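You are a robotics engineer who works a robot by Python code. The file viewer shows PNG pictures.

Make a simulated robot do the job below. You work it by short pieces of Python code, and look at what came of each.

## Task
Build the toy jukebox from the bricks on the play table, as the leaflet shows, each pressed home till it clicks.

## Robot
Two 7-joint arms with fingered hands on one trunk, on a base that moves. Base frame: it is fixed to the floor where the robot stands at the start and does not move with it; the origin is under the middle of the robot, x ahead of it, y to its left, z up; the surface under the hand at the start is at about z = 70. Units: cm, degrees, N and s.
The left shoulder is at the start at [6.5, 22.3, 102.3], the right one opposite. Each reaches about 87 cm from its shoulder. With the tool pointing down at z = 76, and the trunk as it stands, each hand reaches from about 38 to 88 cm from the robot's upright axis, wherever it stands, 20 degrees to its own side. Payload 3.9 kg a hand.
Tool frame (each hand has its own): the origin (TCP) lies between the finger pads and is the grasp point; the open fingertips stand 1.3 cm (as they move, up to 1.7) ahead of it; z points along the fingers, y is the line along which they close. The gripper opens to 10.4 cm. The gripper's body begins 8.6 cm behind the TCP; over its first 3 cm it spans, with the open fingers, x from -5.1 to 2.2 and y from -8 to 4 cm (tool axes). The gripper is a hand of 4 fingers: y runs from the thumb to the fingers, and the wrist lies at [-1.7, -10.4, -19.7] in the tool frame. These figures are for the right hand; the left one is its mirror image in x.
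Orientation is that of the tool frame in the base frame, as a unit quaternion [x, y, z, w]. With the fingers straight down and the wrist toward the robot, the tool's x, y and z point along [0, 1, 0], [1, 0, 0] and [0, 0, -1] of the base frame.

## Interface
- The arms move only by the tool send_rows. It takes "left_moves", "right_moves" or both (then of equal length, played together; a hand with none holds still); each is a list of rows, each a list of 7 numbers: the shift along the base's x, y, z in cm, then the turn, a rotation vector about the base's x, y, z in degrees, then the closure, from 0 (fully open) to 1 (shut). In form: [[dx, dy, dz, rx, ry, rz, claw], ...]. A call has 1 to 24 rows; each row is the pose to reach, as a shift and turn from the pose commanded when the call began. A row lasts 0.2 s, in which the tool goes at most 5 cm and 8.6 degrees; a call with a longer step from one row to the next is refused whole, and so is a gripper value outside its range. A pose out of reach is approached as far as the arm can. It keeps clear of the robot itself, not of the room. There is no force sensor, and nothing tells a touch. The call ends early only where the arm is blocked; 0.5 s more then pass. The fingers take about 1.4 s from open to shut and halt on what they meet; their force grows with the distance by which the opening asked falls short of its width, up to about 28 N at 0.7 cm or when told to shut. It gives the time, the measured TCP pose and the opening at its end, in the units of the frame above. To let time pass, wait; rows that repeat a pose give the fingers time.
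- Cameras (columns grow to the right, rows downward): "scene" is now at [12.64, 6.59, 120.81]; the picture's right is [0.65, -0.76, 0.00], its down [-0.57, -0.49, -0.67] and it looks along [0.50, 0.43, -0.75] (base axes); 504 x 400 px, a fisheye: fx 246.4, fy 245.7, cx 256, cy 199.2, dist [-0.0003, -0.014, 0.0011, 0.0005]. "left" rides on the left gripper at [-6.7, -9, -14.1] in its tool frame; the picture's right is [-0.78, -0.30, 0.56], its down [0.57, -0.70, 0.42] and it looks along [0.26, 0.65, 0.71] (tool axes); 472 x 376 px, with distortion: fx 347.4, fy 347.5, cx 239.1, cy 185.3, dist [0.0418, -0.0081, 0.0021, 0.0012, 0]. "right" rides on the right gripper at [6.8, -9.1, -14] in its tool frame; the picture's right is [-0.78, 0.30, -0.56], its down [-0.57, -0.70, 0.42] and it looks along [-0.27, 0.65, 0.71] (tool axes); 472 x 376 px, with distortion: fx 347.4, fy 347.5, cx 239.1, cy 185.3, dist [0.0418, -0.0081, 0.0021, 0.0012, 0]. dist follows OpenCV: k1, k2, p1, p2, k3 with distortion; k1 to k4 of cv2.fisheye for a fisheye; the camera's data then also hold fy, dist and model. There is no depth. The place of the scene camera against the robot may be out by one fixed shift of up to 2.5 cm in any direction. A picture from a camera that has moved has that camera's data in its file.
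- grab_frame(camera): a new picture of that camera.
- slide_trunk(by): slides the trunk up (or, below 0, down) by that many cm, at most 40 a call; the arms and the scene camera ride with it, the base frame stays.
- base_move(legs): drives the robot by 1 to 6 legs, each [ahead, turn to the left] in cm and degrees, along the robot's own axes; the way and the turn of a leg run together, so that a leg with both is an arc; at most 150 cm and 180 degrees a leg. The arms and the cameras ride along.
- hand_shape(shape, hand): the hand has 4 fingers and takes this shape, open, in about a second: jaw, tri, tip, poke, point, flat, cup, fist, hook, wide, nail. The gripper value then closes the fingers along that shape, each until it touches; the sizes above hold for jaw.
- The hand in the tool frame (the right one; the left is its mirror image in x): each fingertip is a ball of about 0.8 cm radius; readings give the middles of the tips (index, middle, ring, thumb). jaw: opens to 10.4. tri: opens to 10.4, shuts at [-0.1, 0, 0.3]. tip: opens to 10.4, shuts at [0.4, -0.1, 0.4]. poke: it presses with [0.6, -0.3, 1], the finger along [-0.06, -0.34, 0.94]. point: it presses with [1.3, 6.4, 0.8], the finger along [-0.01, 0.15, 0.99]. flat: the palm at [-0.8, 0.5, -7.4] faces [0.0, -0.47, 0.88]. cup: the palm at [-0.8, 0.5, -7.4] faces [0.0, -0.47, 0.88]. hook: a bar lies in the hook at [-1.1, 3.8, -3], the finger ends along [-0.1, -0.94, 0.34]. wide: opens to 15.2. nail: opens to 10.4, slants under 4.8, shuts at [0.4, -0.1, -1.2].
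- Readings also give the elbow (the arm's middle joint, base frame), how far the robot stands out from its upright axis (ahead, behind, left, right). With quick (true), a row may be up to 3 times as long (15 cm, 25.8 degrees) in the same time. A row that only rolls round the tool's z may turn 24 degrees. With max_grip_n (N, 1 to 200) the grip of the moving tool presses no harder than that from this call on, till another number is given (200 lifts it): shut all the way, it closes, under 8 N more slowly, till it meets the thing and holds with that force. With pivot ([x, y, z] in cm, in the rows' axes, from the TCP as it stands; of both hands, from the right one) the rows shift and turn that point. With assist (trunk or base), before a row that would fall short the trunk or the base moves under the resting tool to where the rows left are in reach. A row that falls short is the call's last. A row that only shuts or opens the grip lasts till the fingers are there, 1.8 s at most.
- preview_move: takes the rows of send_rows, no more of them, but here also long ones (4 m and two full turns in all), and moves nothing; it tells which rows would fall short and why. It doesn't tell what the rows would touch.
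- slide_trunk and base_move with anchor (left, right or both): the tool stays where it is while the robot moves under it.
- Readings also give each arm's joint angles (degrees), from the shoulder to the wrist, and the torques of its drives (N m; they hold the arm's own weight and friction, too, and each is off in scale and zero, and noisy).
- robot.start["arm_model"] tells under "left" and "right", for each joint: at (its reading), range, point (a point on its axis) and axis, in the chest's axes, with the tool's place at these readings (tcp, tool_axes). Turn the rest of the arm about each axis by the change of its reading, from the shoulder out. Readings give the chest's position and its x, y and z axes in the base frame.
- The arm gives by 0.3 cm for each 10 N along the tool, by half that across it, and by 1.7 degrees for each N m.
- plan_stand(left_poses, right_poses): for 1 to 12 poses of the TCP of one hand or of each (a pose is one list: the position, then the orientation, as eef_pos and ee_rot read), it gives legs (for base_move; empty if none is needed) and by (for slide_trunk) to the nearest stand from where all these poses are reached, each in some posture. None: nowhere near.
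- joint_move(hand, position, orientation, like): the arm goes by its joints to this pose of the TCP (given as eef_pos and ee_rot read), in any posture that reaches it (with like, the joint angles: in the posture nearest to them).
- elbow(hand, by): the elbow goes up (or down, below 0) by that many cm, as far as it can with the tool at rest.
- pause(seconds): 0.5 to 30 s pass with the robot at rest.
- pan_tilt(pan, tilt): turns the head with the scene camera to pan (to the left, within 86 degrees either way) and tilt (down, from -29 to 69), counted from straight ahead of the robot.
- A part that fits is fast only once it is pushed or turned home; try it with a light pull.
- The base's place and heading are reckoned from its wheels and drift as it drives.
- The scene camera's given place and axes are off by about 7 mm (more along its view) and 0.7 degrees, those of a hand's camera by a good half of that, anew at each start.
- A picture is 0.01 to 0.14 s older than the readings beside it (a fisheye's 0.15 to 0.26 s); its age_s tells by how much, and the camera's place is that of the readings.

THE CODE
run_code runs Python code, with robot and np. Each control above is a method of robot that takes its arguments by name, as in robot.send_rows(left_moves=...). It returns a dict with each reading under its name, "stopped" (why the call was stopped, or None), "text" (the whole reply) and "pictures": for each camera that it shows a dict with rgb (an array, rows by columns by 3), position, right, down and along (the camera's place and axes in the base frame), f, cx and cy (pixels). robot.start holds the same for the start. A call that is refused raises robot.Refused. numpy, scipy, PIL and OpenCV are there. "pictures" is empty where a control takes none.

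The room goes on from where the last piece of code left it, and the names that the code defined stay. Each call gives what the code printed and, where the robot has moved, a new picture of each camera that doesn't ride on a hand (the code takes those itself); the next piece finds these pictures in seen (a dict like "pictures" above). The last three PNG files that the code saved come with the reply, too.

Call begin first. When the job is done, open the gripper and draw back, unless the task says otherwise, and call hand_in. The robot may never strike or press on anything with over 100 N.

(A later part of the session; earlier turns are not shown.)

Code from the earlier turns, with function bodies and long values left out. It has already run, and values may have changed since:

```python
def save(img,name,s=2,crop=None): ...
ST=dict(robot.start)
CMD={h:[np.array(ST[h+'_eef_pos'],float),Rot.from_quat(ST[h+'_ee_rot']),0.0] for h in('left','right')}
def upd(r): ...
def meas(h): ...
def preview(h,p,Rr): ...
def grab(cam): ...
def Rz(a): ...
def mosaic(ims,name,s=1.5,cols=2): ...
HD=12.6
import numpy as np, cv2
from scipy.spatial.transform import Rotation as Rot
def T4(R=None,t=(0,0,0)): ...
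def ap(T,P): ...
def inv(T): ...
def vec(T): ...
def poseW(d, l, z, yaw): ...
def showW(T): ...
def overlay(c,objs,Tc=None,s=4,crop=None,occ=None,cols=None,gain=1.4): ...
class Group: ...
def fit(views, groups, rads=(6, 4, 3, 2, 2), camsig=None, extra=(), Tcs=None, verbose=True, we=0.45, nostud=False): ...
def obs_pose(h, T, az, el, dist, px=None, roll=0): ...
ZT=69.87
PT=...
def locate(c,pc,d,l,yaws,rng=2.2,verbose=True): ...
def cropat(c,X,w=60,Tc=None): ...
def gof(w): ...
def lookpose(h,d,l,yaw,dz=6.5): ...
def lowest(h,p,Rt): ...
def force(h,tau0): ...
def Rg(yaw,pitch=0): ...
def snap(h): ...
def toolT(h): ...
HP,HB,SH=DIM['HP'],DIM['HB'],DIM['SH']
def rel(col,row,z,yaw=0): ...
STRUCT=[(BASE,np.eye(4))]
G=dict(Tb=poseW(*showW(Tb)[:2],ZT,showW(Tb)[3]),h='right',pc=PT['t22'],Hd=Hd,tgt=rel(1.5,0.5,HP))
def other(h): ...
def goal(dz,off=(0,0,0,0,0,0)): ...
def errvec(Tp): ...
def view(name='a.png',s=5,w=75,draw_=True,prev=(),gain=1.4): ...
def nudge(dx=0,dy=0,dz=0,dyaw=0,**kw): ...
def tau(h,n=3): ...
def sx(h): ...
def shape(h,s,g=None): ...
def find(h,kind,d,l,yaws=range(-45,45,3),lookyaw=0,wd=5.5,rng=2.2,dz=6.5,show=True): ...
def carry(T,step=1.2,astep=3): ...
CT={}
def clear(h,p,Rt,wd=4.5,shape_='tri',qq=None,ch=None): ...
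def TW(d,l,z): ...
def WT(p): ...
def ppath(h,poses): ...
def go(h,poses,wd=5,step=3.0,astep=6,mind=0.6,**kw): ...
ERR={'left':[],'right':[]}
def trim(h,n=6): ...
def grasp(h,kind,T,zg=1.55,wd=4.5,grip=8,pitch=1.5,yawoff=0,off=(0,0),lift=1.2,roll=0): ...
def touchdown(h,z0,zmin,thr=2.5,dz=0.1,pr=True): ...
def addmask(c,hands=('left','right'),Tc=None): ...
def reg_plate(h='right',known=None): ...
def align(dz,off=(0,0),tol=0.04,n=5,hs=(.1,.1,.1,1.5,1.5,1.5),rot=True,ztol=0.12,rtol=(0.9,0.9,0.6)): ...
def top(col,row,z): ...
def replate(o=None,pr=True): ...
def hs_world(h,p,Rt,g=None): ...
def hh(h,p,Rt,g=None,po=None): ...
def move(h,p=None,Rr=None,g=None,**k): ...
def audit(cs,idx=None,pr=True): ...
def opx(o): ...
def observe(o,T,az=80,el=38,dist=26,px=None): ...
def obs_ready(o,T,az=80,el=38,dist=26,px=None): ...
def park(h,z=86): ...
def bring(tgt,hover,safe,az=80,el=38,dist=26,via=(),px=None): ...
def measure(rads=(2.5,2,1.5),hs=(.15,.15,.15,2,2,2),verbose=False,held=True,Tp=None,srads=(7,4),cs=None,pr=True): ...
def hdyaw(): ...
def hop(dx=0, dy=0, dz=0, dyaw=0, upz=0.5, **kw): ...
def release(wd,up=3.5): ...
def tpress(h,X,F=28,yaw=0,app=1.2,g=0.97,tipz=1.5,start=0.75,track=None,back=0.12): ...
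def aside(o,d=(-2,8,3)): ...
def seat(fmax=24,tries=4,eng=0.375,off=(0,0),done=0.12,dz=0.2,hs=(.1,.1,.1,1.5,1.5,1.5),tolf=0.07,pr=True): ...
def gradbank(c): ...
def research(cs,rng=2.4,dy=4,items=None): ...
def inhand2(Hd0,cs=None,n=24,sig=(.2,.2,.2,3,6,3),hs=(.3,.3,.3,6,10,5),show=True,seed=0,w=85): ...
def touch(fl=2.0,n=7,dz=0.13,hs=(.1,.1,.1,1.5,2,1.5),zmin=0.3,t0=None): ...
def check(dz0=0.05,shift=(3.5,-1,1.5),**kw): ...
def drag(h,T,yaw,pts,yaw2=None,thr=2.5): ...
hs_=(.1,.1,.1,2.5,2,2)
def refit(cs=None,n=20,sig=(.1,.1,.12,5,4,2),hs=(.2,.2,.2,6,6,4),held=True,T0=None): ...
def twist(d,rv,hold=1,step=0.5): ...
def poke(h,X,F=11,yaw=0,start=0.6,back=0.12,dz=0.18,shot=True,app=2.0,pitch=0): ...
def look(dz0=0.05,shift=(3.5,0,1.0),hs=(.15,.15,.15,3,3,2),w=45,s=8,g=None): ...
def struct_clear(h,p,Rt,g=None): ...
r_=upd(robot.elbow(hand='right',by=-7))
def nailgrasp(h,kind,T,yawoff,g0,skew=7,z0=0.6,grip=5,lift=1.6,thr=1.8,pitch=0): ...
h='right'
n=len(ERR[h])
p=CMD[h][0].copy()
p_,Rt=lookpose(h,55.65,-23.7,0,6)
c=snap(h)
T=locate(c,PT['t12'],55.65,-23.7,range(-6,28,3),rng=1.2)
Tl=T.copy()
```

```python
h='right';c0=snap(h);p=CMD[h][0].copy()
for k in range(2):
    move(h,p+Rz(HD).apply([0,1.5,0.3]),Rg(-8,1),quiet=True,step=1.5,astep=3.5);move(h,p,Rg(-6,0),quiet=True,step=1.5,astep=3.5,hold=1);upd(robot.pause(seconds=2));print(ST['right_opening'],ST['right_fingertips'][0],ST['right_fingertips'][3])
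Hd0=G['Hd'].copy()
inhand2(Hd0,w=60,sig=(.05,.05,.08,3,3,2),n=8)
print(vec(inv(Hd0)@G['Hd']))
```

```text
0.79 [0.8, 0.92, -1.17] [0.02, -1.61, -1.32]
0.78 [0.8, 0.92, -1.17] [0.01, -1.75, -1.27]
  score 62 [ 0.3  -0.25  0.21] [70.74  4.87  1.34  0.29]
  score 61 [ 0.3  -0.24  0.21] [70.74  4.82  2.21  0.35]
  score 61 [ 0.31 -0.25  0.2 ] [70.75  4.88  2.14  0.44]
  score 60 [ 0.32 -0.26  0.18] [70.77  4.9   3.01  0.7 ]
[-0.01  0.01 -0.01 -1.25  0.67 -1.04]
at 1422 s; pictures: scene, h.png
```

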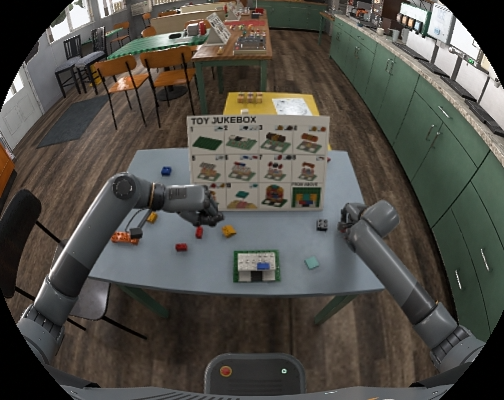

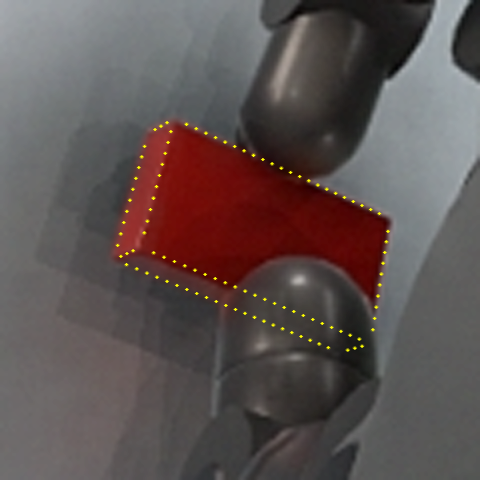

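```python
bring(rel(2.5,1,2*HP+2*HB),hover=1.6,safe=7.4)
refit(n=8,sig=(.06,.06,.08,4,3,1.5))
print(ST['right_joint angles']);view(w=50,s=7)
```

```text
preview: every row is in reach
right at [42.02  5.02 77.36] q [  8.  12. -58. 111. -19. -94.  67.] elbow [ 13. -22.  89.] min clear 7.6 arm clear 17.3
opening 0.78
err [-0.09 -0.08  1.77 -0.28 -0.19  0.5 ] | inl [(691, 0.89, 10), (65, 0.92, 0), (707, 0.83, 21), (51, 0.84, 0)] | plate [44.28  3.78  1.49] | Hd [ 0.36 -0.33  0.1 ]
err [-0.1  -0.08  1.78  0.62 -0.09  0.69] | inl [(690, 0.89, 10), (65, 0.92, 0), (707, 0.83, 22), (51, 0.86, 0)] | plate [44.27  3.78  1.49] | Hd [ 0.37 -0.34  0.08]
  score 104 [-0.1  -0.08  1.78  1.79  0.02  0.99]
  score 95 [-0.1  -0.09  1.78  1.48 -0.    1.05]
  score 94 [-0.1  -0.09  1.79  1.67  0.04  1.11]
  score 94 [-0.1  -0.09  1.79  1.51  0.03  1.01]
  score 94 [-0.1  -0.08  1.78  2.19  0.14  1.17]
[7.6, 12.5, -57.8, 110.6, -18.8, -92.9, 67.0]
at 1431 s; pictures: scene, a.png
```

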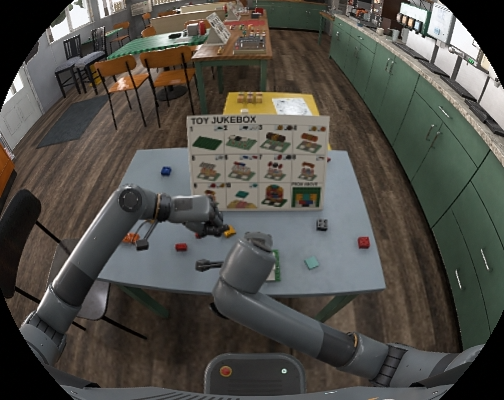

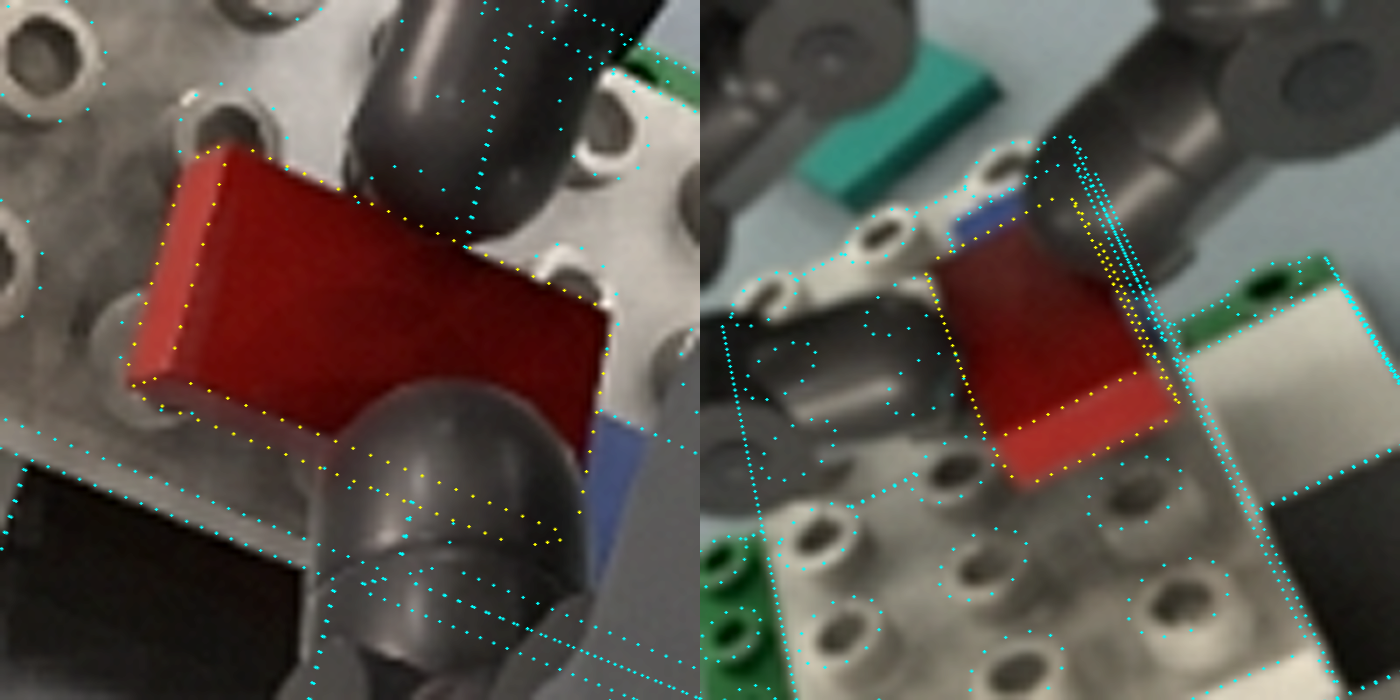

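```python
align(1.1,off=(-0.08,0.0),tol=0.05,hs=hs_,n=3,rot=False,rtol=(2.5,1.5,0.8))
align(0.7,off=(-0.04,0.01),tol=0.035,hs=hs_,n=4,rot=False,rtol=(2.5,1.5,0.8))
refit(n=4,sig=(.05,.05,.06,3,3,1));print(ST['right_opening'])
e=errvec(G['Tp'])
if abs(e[0]+0.035)<0.05 and abs(e[1])<0.06 and np.abs(e[3:5]).max()<3.5:
    e=touch(fl=3.2,hs=hs_,dz=0.13,n=5,zmin=0.3)
view(w=45,s=8,gain=1.8)
```

```text
err [-0.11 -0.02  1.18  2.12  0.01  0.34] | inl [(700, 0.88, 10), (64, 0.91, 0), (680, 0.85, 18), (47, 0.98, 0)] | plate [44.29  3.78  1.51] | Hd [ 0.37 -0.33  0.08]
err [-0.06  0.02  0.62  1.97  0.19  0.4 ] | inl [(699, 0.85, 11), (64, 0.94, 0), (644, 0.83, 15), (45, 0.82, 0)] | plate [44.27  3.82  1.53] | Hd [ 0.37 -0.33  0.08]
  score 97 [-0.07  0.01  0.63  1.27  0.18  0.26]
  score 97 [-0.07  0.    0.63  0.17  0.    0.18]
  score 97 [-0.06  0.02  0.62  2.55  0.35  0.52]
  score 96 [-0.07  0.01  0.63  1.6   0.18  0.36]
0.78
  e [-0.1   0.04  0.55  1.81  0.35  0.55] F [ 0.4 -0.2 -0.6] Hd [ 0.38 -0.33  0.08] op 0.78
  e [-0.1   0.05  0.42  1.98  0.29  0.51] F [ 1.2 -0.1 -1.4] Hd [ 0.37 -0.33  0.09] op 0.78
  e [ 0.02 -0.01  0.34  1.78  0.02  0.16] F [ 1.5 -0.7 -2.2] Hd [ 0.36 -0.32  0.08] op 0.79
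  e [0.03 0.   0.29 1.61 0.59 0.1 ] F [ 1.8  0.5 -3.9] Hd [ 0.36 -0.32  0.09] op 0.78
at 1436 s; pictures: scene, a.png
```

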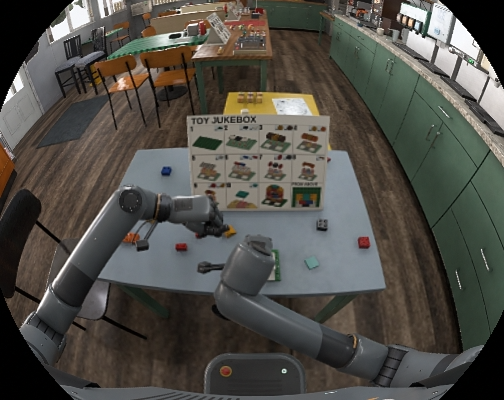

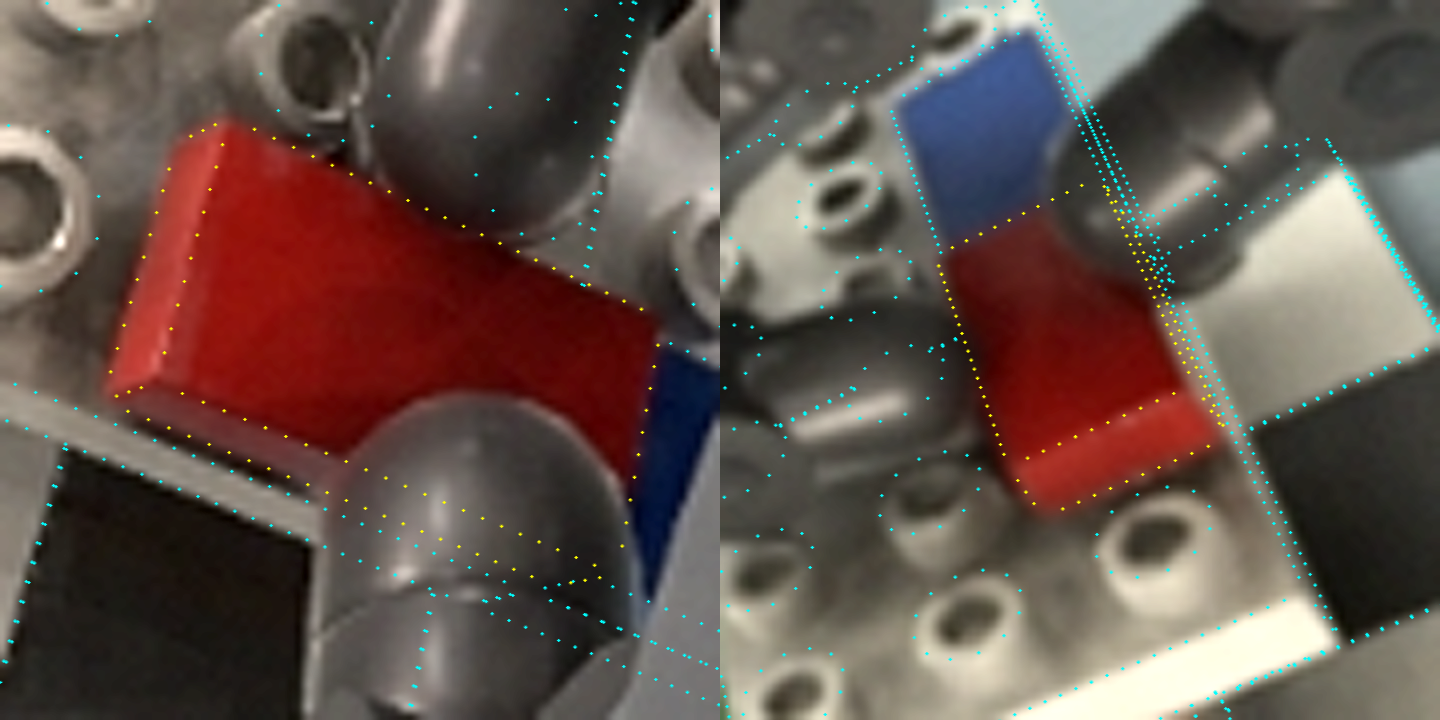

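```python
t0=G['tau0'];n=len(ERR['right'])
for i in range(5):
    nudge(dz=-0.14);F=force('right',t0);e=measure(hs=hs_,pr=False);print(e,F.round(1),ST['right_opening'],G['Hd'][:3,3])
    if F[2]<-9 or e[2]<0.04: break
del ERR['right'][n:]
view(w=45,s=8,gain=1.8);
```

```text
[ 0.02 -0.    0.27  1.83  1.2   0.03] [ 1.  -0.2 -4.7] 0.86 [ 0.37 -0.33  0.06]
[ 0.02 -0.    0.26  1.51  1.47  0.14] [ 1.2  0.  -7. ] 0.87 [ 0.36 -0.33  0.05]
[0.02 0.01 0.24 2.54 1.7  0.12] [  1.1   0.7 -10. ] 0.88 [ 0.36 -0.34  0.03]
at 1438 s; pictures: scene, a.png
```

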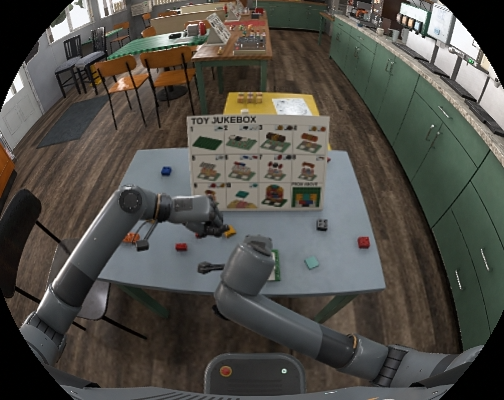

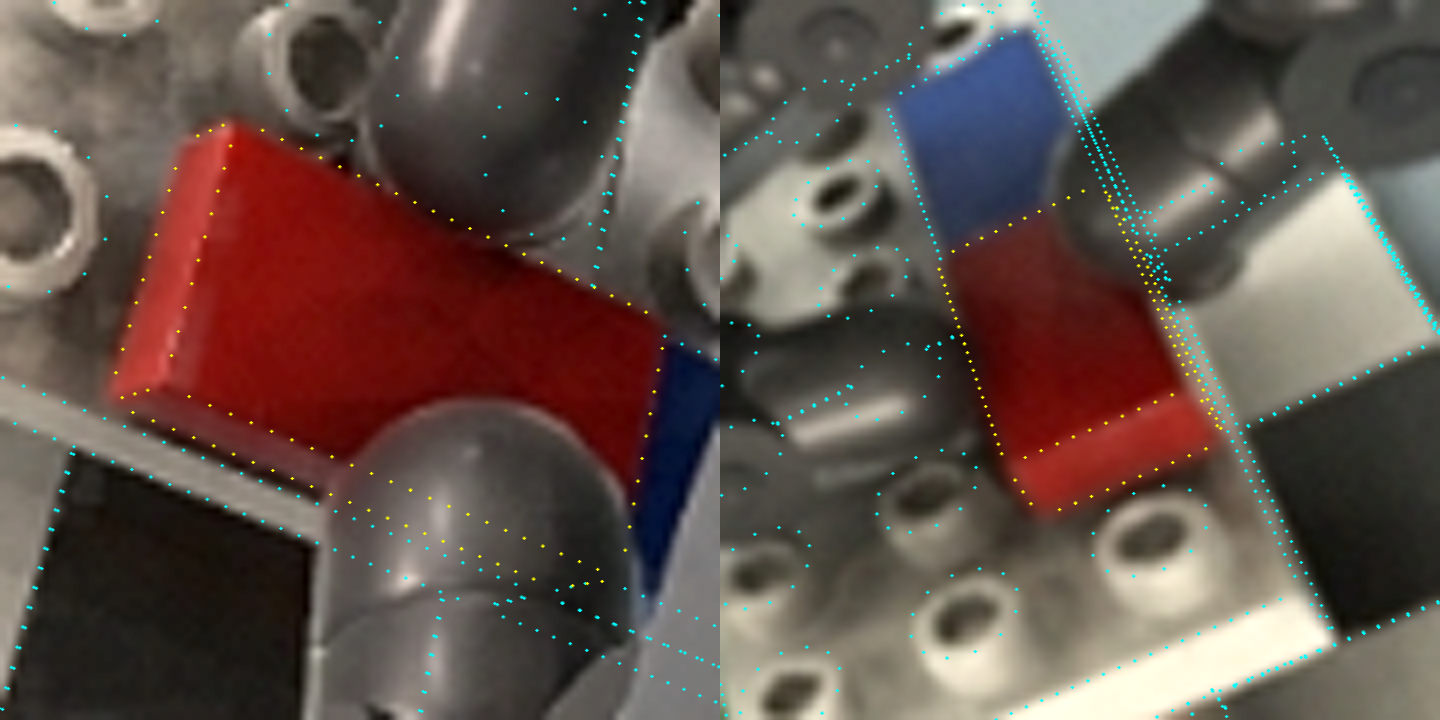

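```python
def poke(h,X,F=11,yaw=0,start=0.6,back=0.0,dz=0.18,shot=True,app=2.0,pitch=0,tip=(0.7,0.3,1.15)):
    shape(h,'poke');Rt=Rg(showW(G['Tb'])[3]+yaw,pitch);tip=np.array([tip[0]*sx(h),tip[1],tip[2]]);p=ap(G['Tb'],X)-Rt.apply(tip)
    assert move(h,p+[0,0,app+0.5],Rt,quiet=True,step=1.5,hold=1);move(h,p+[0,0,app],quiet=True,hold=1);move(h,p+[0,0,start+0.5],quiet=True,step=0.6,hold=1);b=trim(h,3)
    move(h,p+[0,0,start],quiet=True,step=0.5,hold=1);t0=tau(h,1);n=len(ERR[h]);L_=[];yv=Rt.apply([0,1,0]);f=np.zeros(3);ims=[];first=True
    for z in np.arange(dz-start,2.2,dz):
        ok=move(h,p-[0,0,z]-yv*back*max(0,-f[2])/10,quiet=True,hold=1,step=0.3);f=force(h,t0);zz=meas(h)[0][2]-p[2];L_.append('%.2f@%.0f'%(zz,-f[2]))
        stop=f[2]<-F or not ok or zz<-0.45
        if shot and (f[2]<-3 and first or stop):
            first=False;c=grab(other(h));ims.append(overlay(c,[],s=8,crop=cropat(c,ap(G['Tb'],X),45),gain=1.6))
        if stop: break
    print('poke',np.round(X,2),' '.join(L_),'F',f.round(1),ST[h+'_fingertips'][0])
    move(h,p+[0,0,0.1],quiet=True,step=0.3);move(h,p+[0,0,app],quiet=True,step=0.8);del ERR[h][n:]
    if ims: mosaic(ims,'p.png',1,2)
h='right';n=len(ERR[h])
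nudge(dz=0.4);print(force(h,G['tau0']).round(1))
move(h,g=gof(2.6),quiet=True,hold=2,max_grip_n=200);del ERR[h][n:]
move(h,CMD[h][0]+[0,0,1.5],quiet=True,step=0.4);move(h,CMD[h][0]+[0,0,3.5],Rg(0,0),quiet=True,step=1,hold=1)
e=measure(Tp=G['Tp'],held=False,hs=hs_)
assert e[2]<0.36 and np.abs(e[:2]).max()<0.1
X=np.array(top(2.5,1,3*HP+2*HB))+[0,0.0,0]
poke('right',X,F=11,start=0.7)
e=look()
```

```text
[-0.6 -0.4 -2.2]
err [0.01 0.   0.25 1.65 1.21 0.21] | inl [(836, 0.87, 15), (83, 0.9, 0), (804, 0.85, 28), (77, 0.79, 0)] | plate [44.35  3.77  1.69] | Hd [ 0.36 -0.34  0.03]
poke [-1.6  -2.4   5.76] 0.61@-1 0.37@0 0.33@2 0.28@5 0.05@5 0.06@9 0.04@12 F [ -0.8  -0.5 -11.8] [0.71, -0.1, 0.3]
plate [44.44  3.79  1.67] was [44.35  3.77  1.69] score 5.51 [(1011, 0.83, 18), (903, 0.81, 29)]
err [-0.02 -0.   -0.01 -0.86 -0.19 -0.26] | inl [(923, 0.82, 18), (79, 0.99, 0), (794, 0.84, 29), (74, 0.73, 0)] | plate [44.44  3.81  1.71] | Hd [ 0.36 -0.34  0.03]
  score 140 [-0.02 -0.01 -0.01 -1.39 -0.14 -0.14]
  score 138 [-0.02 -0.   -0.01 -1.15 -0.16 -0.17]
  score 138 [-0.02 -0.01 -0.01 -1.29 -0.09 -0.2 ]
  score 138 [-0.02 -0.01 -0.01 -1.42 -0.12 -0.15]
  score 137 [-0.01  0.01 -0.02 -0.8  -0.24 -0.29]
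at 1455 s; pictures: scene, p.png, a.png
```

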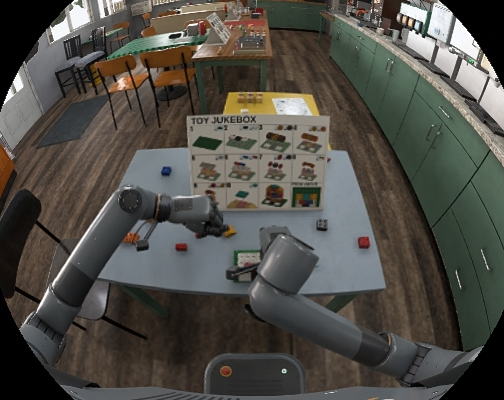

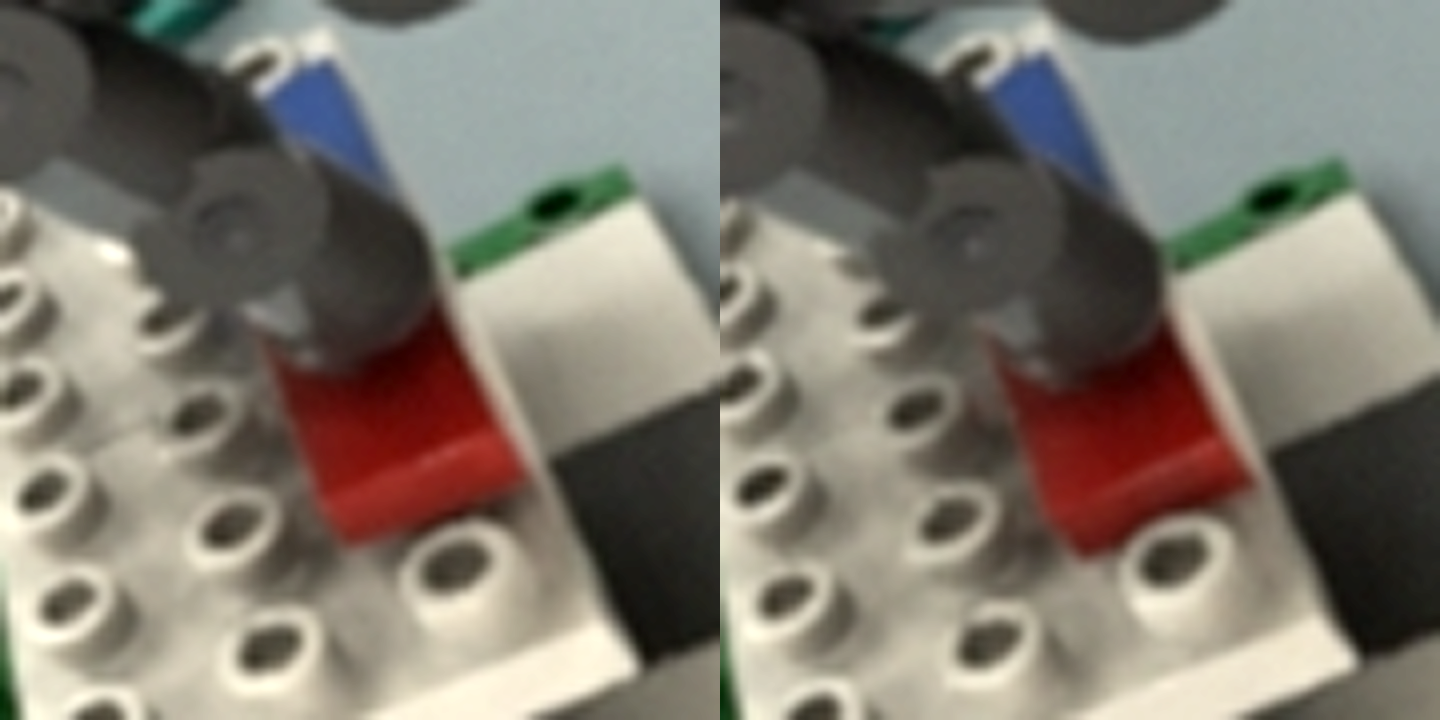

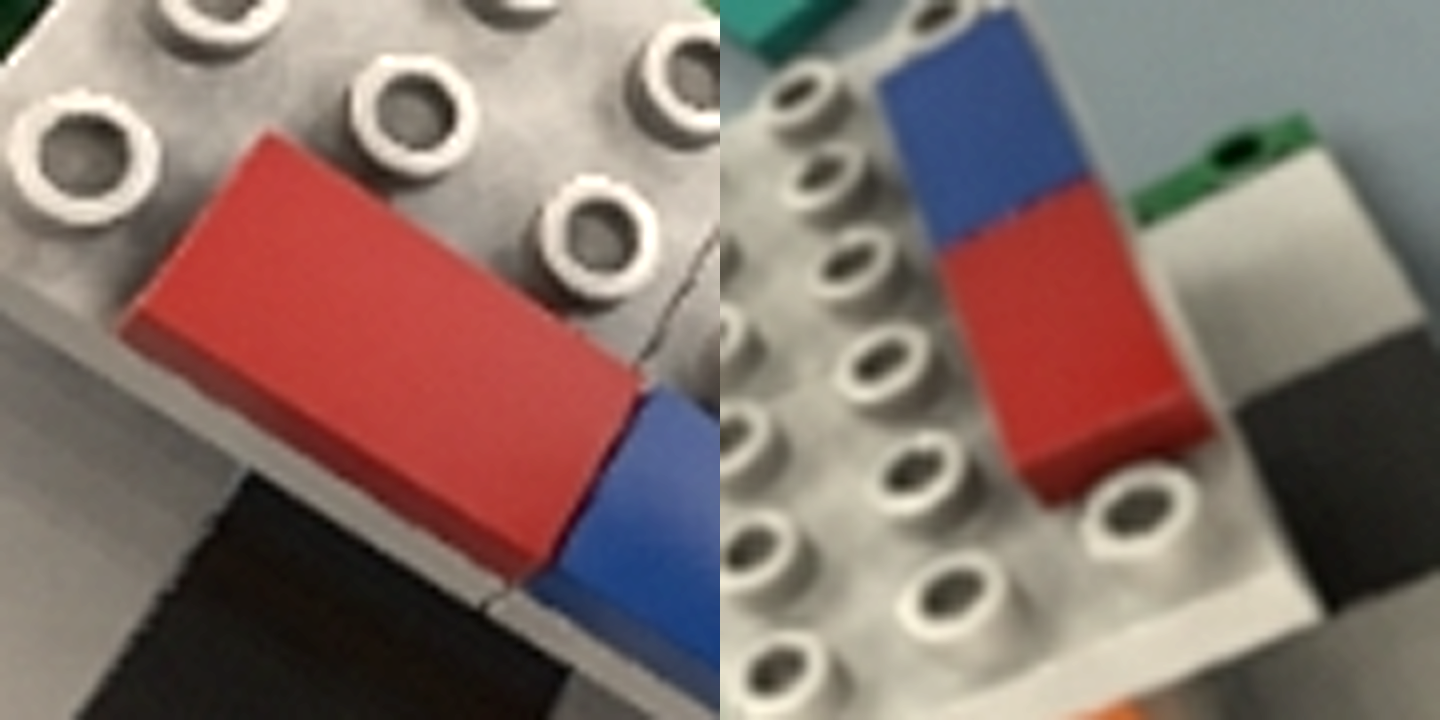

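```python
STRUCT.append((PT['t12'],rel(2.5,1,2*HP+2*HB)))
poke('right',np.array(top(4.5,1,3*HP+2*HB)),F=9.5,start=0.5)
move('right',CMD['right'][0]+Rz(HD).apply([0,-3.5,1.5]),quiet=True,hold=1)
cs=[snap('right'),snap('left')];research(cs,rng=1.0,dy=2);audit(cs,[10,11,12,13]);
```

```text
poke [ 1.6  -2.4   5.76] 0.32@1 0.20@1 0.15@4 0.12@6 0.09@10 F [  0.6   1.5 -10.4] [0.69, -0.11, 0.33]
plate [44.36  3.87  1.6 ] was [44.43  3.79  1.71] score 5.11 [(978, 0.9, 16), (906, 0.8, 28)]
10 plate [-0.03 -0.01  0.   -0.17  0.62 -0.04] [(166, 7), (156, 7)]
11 plate [ 0.03  0.01 -0.02  0.1  -0.39 -0.04] [(143, 7), (87, 7)]
12 tile [ 0.02  0.01 -0.02 -0.3  -0.49  0.07] [(78, 0), (67, 0)]
13 tile [-0.01  0.01 -0.02 -0.31 -0.4  -0.19] [(92, 0), (74, 0)]
at 1463 s; pictures: scene, p.png
```

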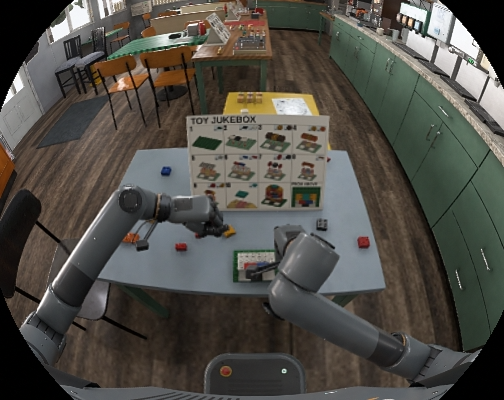

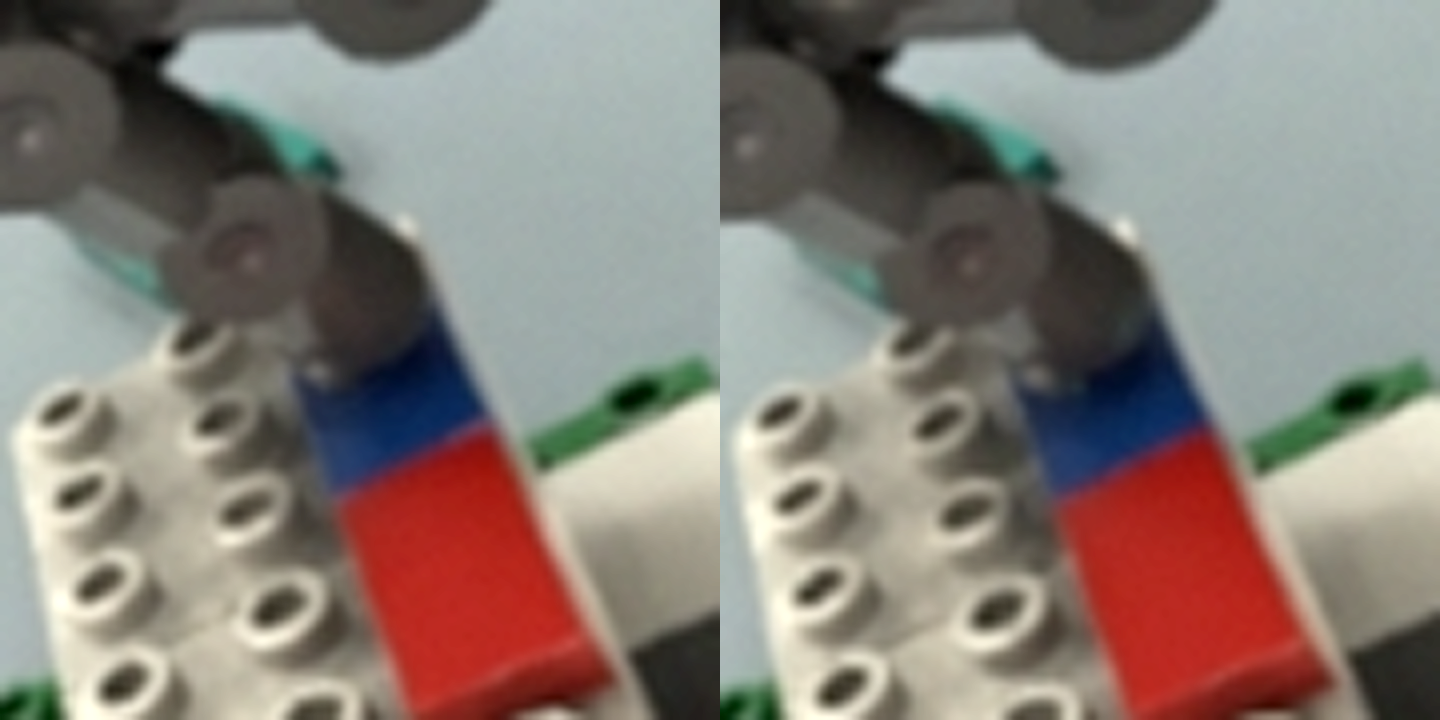

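```python
park('right');park('left')
print(ST['left_joint angles'],ST['right_joint angles'])
T=find('left','b12',49.3,25.5,yaws=range(-45,46,3),lookyaw=-10,wd=3.5)
print(ST['left_joint angles'])
c=snap('left');save(overlay(c,[(PT['b12'],T)],s=2),'g.png',1)
for col in (1,6):
    p=ap(G['Tb'],top(col,2.5,2*HP+2*HB+1.9));print(col,ppath('left',[(TW(48,20,ZT+10),Rg(-45)),(p+[0,0,2],Rg(-88.4)),(p,Rg(-88.4))]),clear('left',p,Rg(-88.4),3))
```

```text
[-10.8, 54.8, -3.2, 130.6, 50.0, -64.6, 7.5] [-11.1, 60.3, -3.9, 130.2, 52.4, -62.0, 8.9]
  view 0 grp 0: 110 edge pts inl 1.00 med 0.23 | 2 studs med 0.41
  located [49.39 25.9  69.87  4.7 ] score 3.43
[-10.5, 42.8, -20.1, 124.1, 19.4, -60.8, 26.7]
preview: every row is in reach
1 True (np.float64(17.33369782388589), np.int64(29), np.float64(12.719999999999999))
preview: every row is in reach
6 True (np.float64(17.140892078923095), np.int64(29), np.float64(12.719999999999999))
at 1471 s; pictures: scene, f.png, g.png
```

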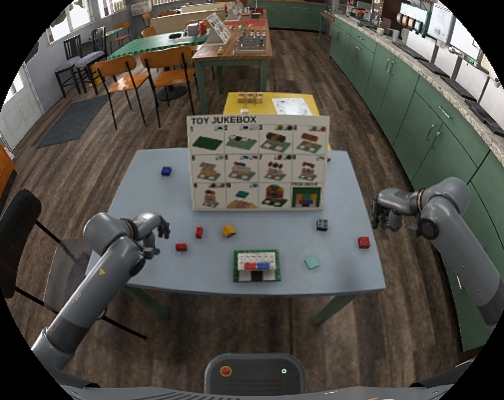

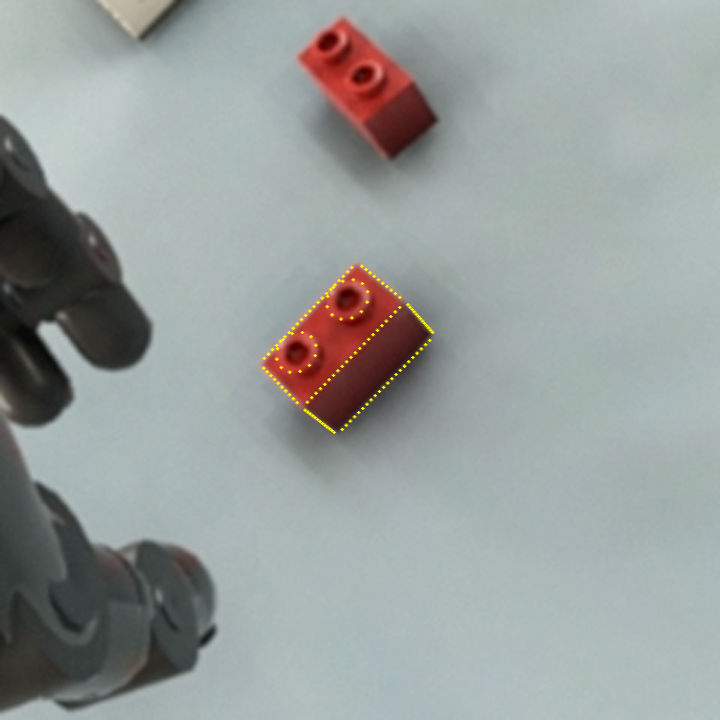

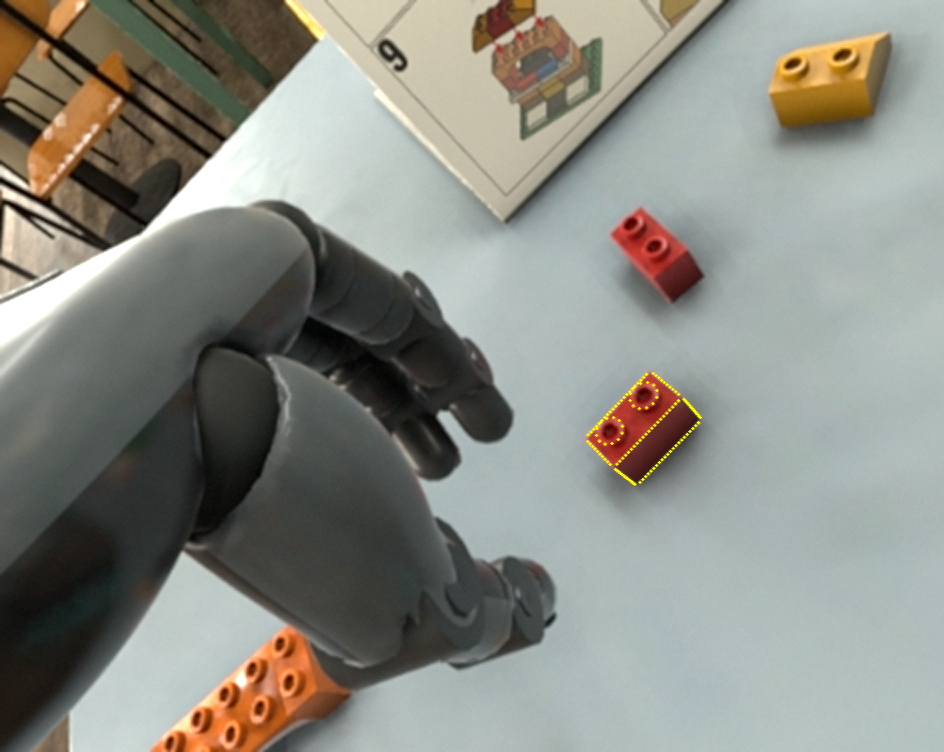

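```python
grasp('left','b12',T,zg=1.8,wd=3.0,grip=8,pitch=0)
inhand2(G['Hd'].copy(),w=70,sig=(.1,.1,.12,4,3,3),n=10)
```

```text
trim [ 0.06 -0.01 -0.01] down: z 1.77 F [-0.2  0.  -0.2]
closed 1.06 [[-0.78, 1.24, 0.38], [1.16, 1.2, 0.41], [3.01, -0.64, -6.14], [0.04, -1.47, 0.35]]
lifted 1.06 [[-0.78, 1.24, 0.38], [1.16, 1.2, 0.41], [3.01, -0.55, -6.31], [0.04, -1.47, 0.35]]
  score 79 [0.01 0.06 1.97] [70.86  7.63 -0.82 -0.48]
  score 79 [0.01 0.06 1.97] [70.86  7.56 -0.81 -0.47]
  score 78 [0.02 0.06 1.98] [70.85  7.55 -0.85 -0.49]
  score 78 [0.02 0.07 1.98] [70.84  7.52 -0.83 -0.5 ]
at 1478 s; pictures: scene, h.png
```

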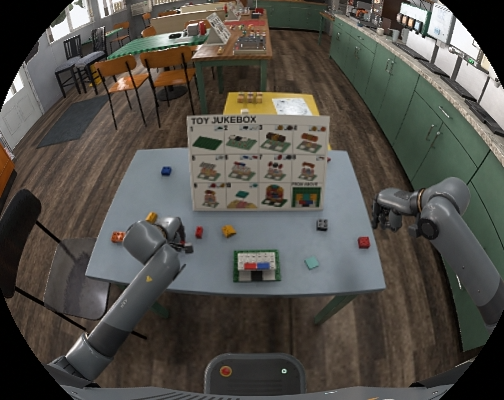

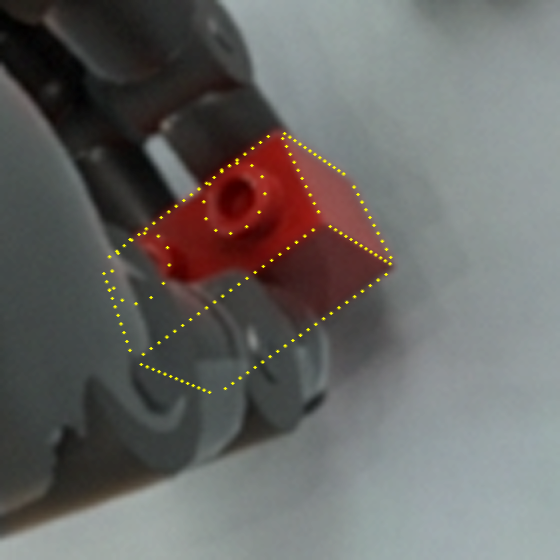

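```python
h='left';G['tgt']=rel(6,2.5,2*HP+2*HB,-90);Tg=goal(1.6)
move(h,CMD[h][0]+[0,0,6.5],step=1.2,quiet=True)
Tv=poseW(46,18,ZT+8,-45);Tg2=Tg.copy();Tg2[2,3]=ZT+8
go(h,[((M@inv(G['Hd']))[:3,3],Rot.from_matrix((M@inv(G['Hd']))[:3,:3])) for M in (Tv,Tg2)],wd=3,step=1.5,astep=4)
carry(Tg,step=0.7);print(ST['left_opening'],ST['left_joint angles'],WT(ST['left_elbow']))
shape('right','fist',1)
for az,el,dist in [(20,30,25),(30,30,25),(40,30,25),(30,38,26),(45,38,26),(30,22,25),(10,25,25)]:
    p,Ro,x=obs_pose('right',goal(1.2)[:3,3],-az,el,dist,px=opx('right'));print(az,el,WT(p).round(1),x.round(),'hh %.1f'%hh('right',p,Ro),'struct %.1f'%struct_clear('right',p,Ro),'low %.1f'%(lowest('right',p,Ro)-ZT),preview('right',p,Ro)[:22])
```

```text
preview: every row is in reach
left at [44.36 -0.1  79.87] q [ 30.  30. -50. 111.  61. -69. -29.] elbow [24. 38. 96.] min clear 13.1 arm clear 18.8
1.06 [29.9, 30.0, -50.6, 109.2, 60.9, -67.2, -29.8] [24.2  37.56 95.81]
20 30 [40.8 -9.3 81.5] [18. 33.] hh 2.1 struct 9.5 low 9.7 every row is in reach

30 30 [42.5 -9.8 81.5] [28. 33.] hh 2.0 struct 9.8 low 9.7 every row is in reach

40 30 [ 44.2 -10.   81.5] [38. 33.] hh 2.0 struct 10.0 low 9.7 every row is in reach

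30 38 [42.5 -9.8 83. ] [28. 25.] hh 1.7 struct 10.8 low 11.9 every row is in reach

45 38 [ 45. -10.  83.] [43. 25.] hh 1.9 struct 11.1 low 11.9 every row is in reach

30 22 [ 41.9 -10.1  80.6] [29. 41.] hh 2.8 struct 9.4 low 8.1 every row is in reach

10 25 [38.9 -8.6 80.9] [ 9. 38.] hh 3.2 struct 8.9 low 8.7 every row is in reach
at 1489 s; pictures: scene
```

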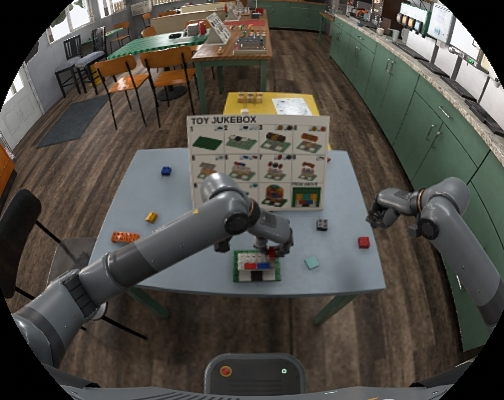

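```python
assert obs_ready('right',goal(1.2)[:3,3],az=24,el=22,dist=25,px=(90,200))
print(ST['right_joint angles'],hh('right',*CMD['right'][:2]))
measure(srads=(7,5,3));measure(cs=G['cs']);refit(n=5,sig=(.06,.06,.08,2,2,1.5),hs=(.15,.15,.15,3,3,3));view(w=70,s=5)
```

```text
[-42.0, 18.5, -24.5, 132.4, 13.2, -10.5, -13.0] 3.138864965388681
err [ 0.03  0.04  1.59  0.69  0.52 -0.04] | inl [(584, 0.73, 10), (64, 0.88, 1), (569, 0.93, 11), (29, 0.72, 0)] | plate [44.31  3.92  1.61] | Hd [0.06 0.08 2.03]
err [0.01 0.07 1.57 1.06 0.79 0.1 ] | inl [(583, 0.73, 10), (63, 0.87, 1), (564, 0.94, 11), (31, 0.65, 1)] | plate [44.32  3.93  1.61] | Hd [0.08 0.11 2.05]
  score 94 [0.01 0.08 1.57 1.59 0.95 0.14]
  score 91 [0.02 0.05 1.58 0.85 0.67 0.02]
  score 89 [0.01 0.07 1.57 1.25 0.85 0.11]
  score 85 [ 0.02  0.05  1.59  0.97  0.7  -0.13]
  score 66 [ 0.02  0.02  1.59  2.02  2.06 -4.4 ]
at 1492 s; pictures: scene, a.png
```

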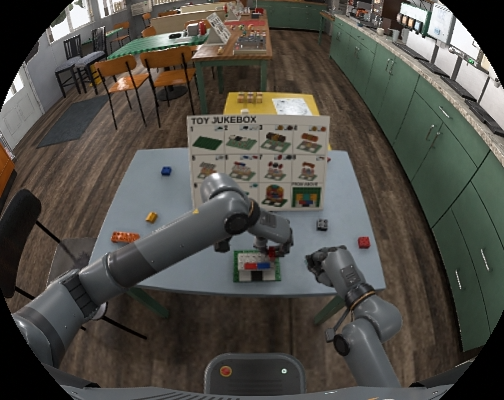

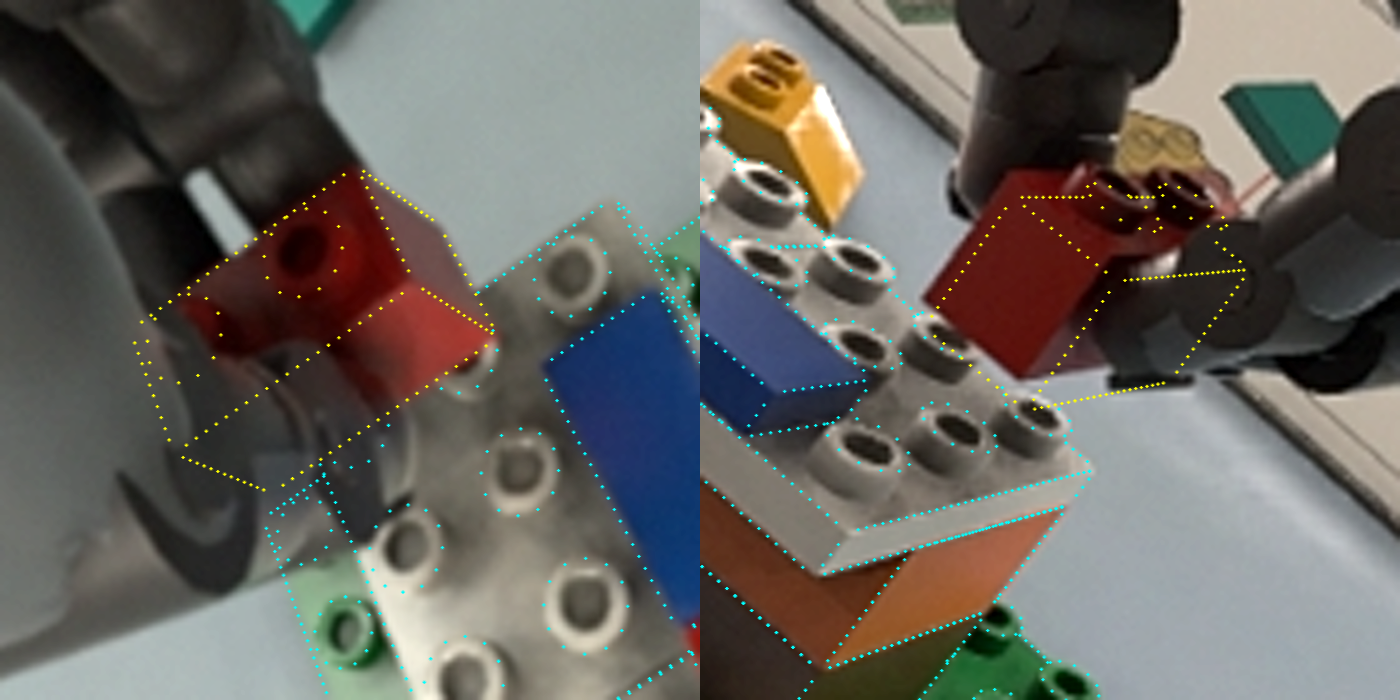

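```python
def rayfit(ds=np.arange(-0.75,0.76,0.15),hs=(.15,.15,.15,3,3,3),held=True,pr=3):
    h=G['h'];cs=G['cs'];T0=G['Tp'];v=T0[:3,3]-G['r']['Tc'][0][:3,3];v/=np.linalg.norm(v);best=[];nc=6*len(cs)
    for d in ds:
        g=Group([(G['pc'],np.eye(4))],T4(None,v*d)@T0,hs);gs=Group(STRUCT,G['Tb'],[.5,.5,0,0,0,2])
        r=fit(cs,[gs,g],rads=(3,2.5,2,1.5),camsig=[.09,.09,.09,.2,.2,.2],verbose=False,xc0=G['r']['x'][-nc:],we=0.38)
        best.append((sum(i[2]*i[3]+8*i[5] for i in r['info'] if i[1]==1),d,g.T,gs.T,r))
    best.sort(key=lambda x:-x[0])
    for sc,d,T,Tb,r in best[:pr]: print('  score',round(sc),'d %.2f'%d,vec(inv(Tb@G['tgt'])@T))
    sc,k,G['Tp'],G['Tb'],G['r']=best[0]
    if held: G['Hd']=CT[h]@inv(G['r']['Tc'][0])@G['Tp']
rayfit(pr=6);measure(cs=G['cs']);view(w=70,s=5);
```

```text
score 149 d -0.30 [ 0.1  -0.12  1.82  1.13  1.09  0.14]
  score 149 d -0.15 [ 0.09 -0.12  1.83  1.48  1.27  0.32]
  score 148 d -0.60 [ 0.09 -0.13  1.84  1.37  1.25  0.36]
  score 148 d -0.45 [ 0.09 -0.12  1.84  1.42  1.28  0.35]
  score 90 d 0.00 [0.01 0.07 1.57 1.37 0.86 0.1 ]
  score 82 d 0.15 [-0.02  0.13  1.46  0.78  0.73 -0.02]
err [ 0.09 -0.13  1.83  1.3   1.28  0.36] | inl [(581, 0.75, 10), (69, 0.91, 1), (566, 0.94, 12), (64, 0.95, 2)] | plate [44.34  3.94  1.58] | Hd [-0.01 -0.08  1.77]
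at 1492 s; pictures: a.png
```

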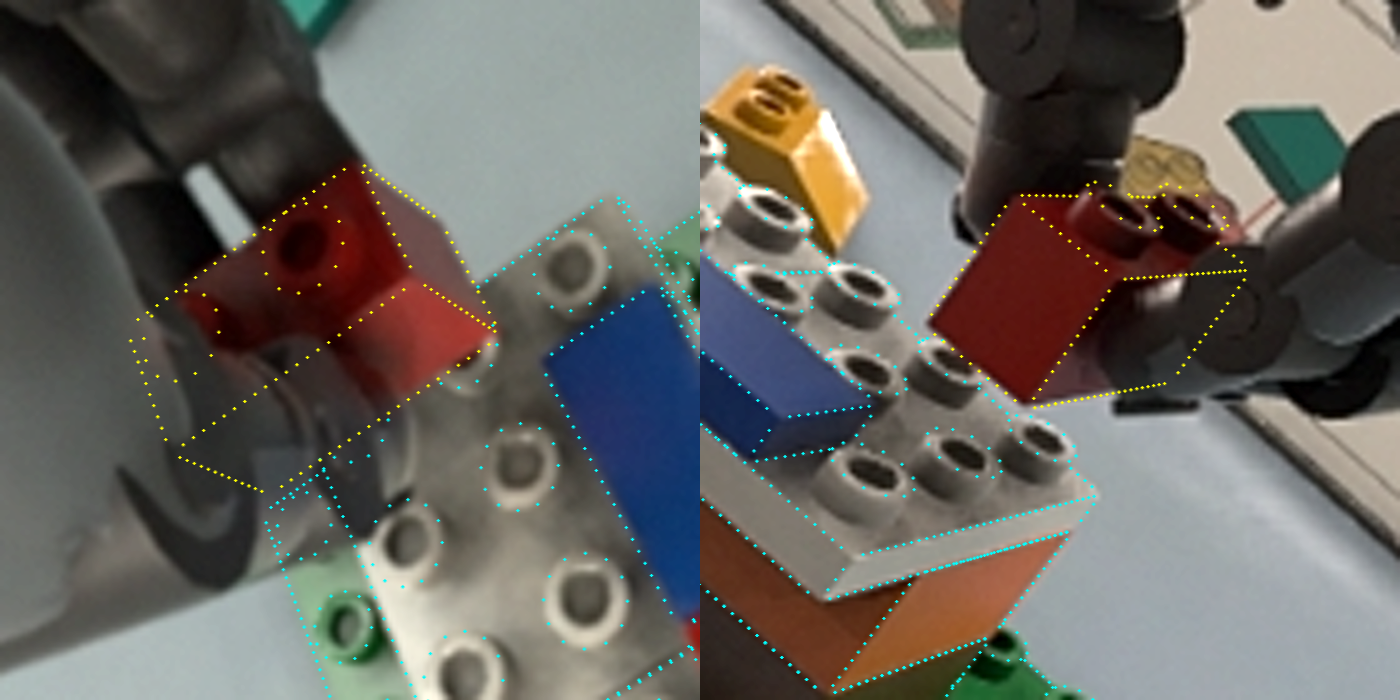

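```python
align(1.0,tol=0.05,rtol=(1.2,1.2,0.8))
align(0.62,tol=0.03,rtol=(1.5,1.5,0.8))
e=touch(fl=3.0,n=5,zmin=0.3,hs=(.1,.1,.1,1.5,1.5,1.5))
if e[2]<0.37 and np.abs(e[:2]).max()<0.09:
    t0=G['tau0'];n=len(ERR['left']);nh=0
    for i in range(7):
        nudge(dz=-0.16);F=force('left',t0);e=measure(hs=(.1,.1,.1,1.5,1.5,1.5),pr=False);print(e,F.round(1),ST['left_opening'],G['Hd'][:3,3]);nh+=e[2]<0.06
        if F[2]<-12 or nh>=2: break
    del ERR['left'][n:]
view(w=55,s=6,gain=1.7);
```

```text
err [ 0.03 -0.05  0.98  0.55  0.26 -0.18] | inl [(580, 0.73, 9), (71, 0.87, 1), (558, 0.96, 9), (65, 0.97, 2)] | plate [44.33  3.98  1.67] | Hd [-0.01 -0.06  1.81]
err [ 0.   -0.05  0.65  0.76  0.44  0.11] | inl [(566, 0.75, 9), (69, 0.96, 1), (544, 0.96, 9), (65, 0.89, 2)] | plate [44.34  3.92  1.62] | Hd [-0.   -0.06  1.8 ]
err [ 0.02 -0.03  0.67  0.78  0.22  0.48] | inl [(564, 0.74, 9), (70, 0.91, 1), (552, 0.95, 9), (68, 0.82, 2)] | plate [44.34  3.93  1.64] | Hd [-0.01 -0.05  1.8 ]
  e [-0.01 -0.05  0.57  0.77  0.23  0.25] F [ 0.3 -0.9 -0.8] Hd [-0.01 -0.06  1.79] op 1.1
  e [ 0.   -0.03  0.43  1.15  0.29  0.05] F [ 0.2 -0.5 -0.6] Hd [-0.01 -0.05  1.81] op 1.11
  e [-0.01 -0.03  0.42  1.39  0.31  0.01] F [ 0.4 -1.  -3. ] Hd [-0.   -0.05  1.79] op 1.11
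at 1496 s; pictures: scene, a.png
```

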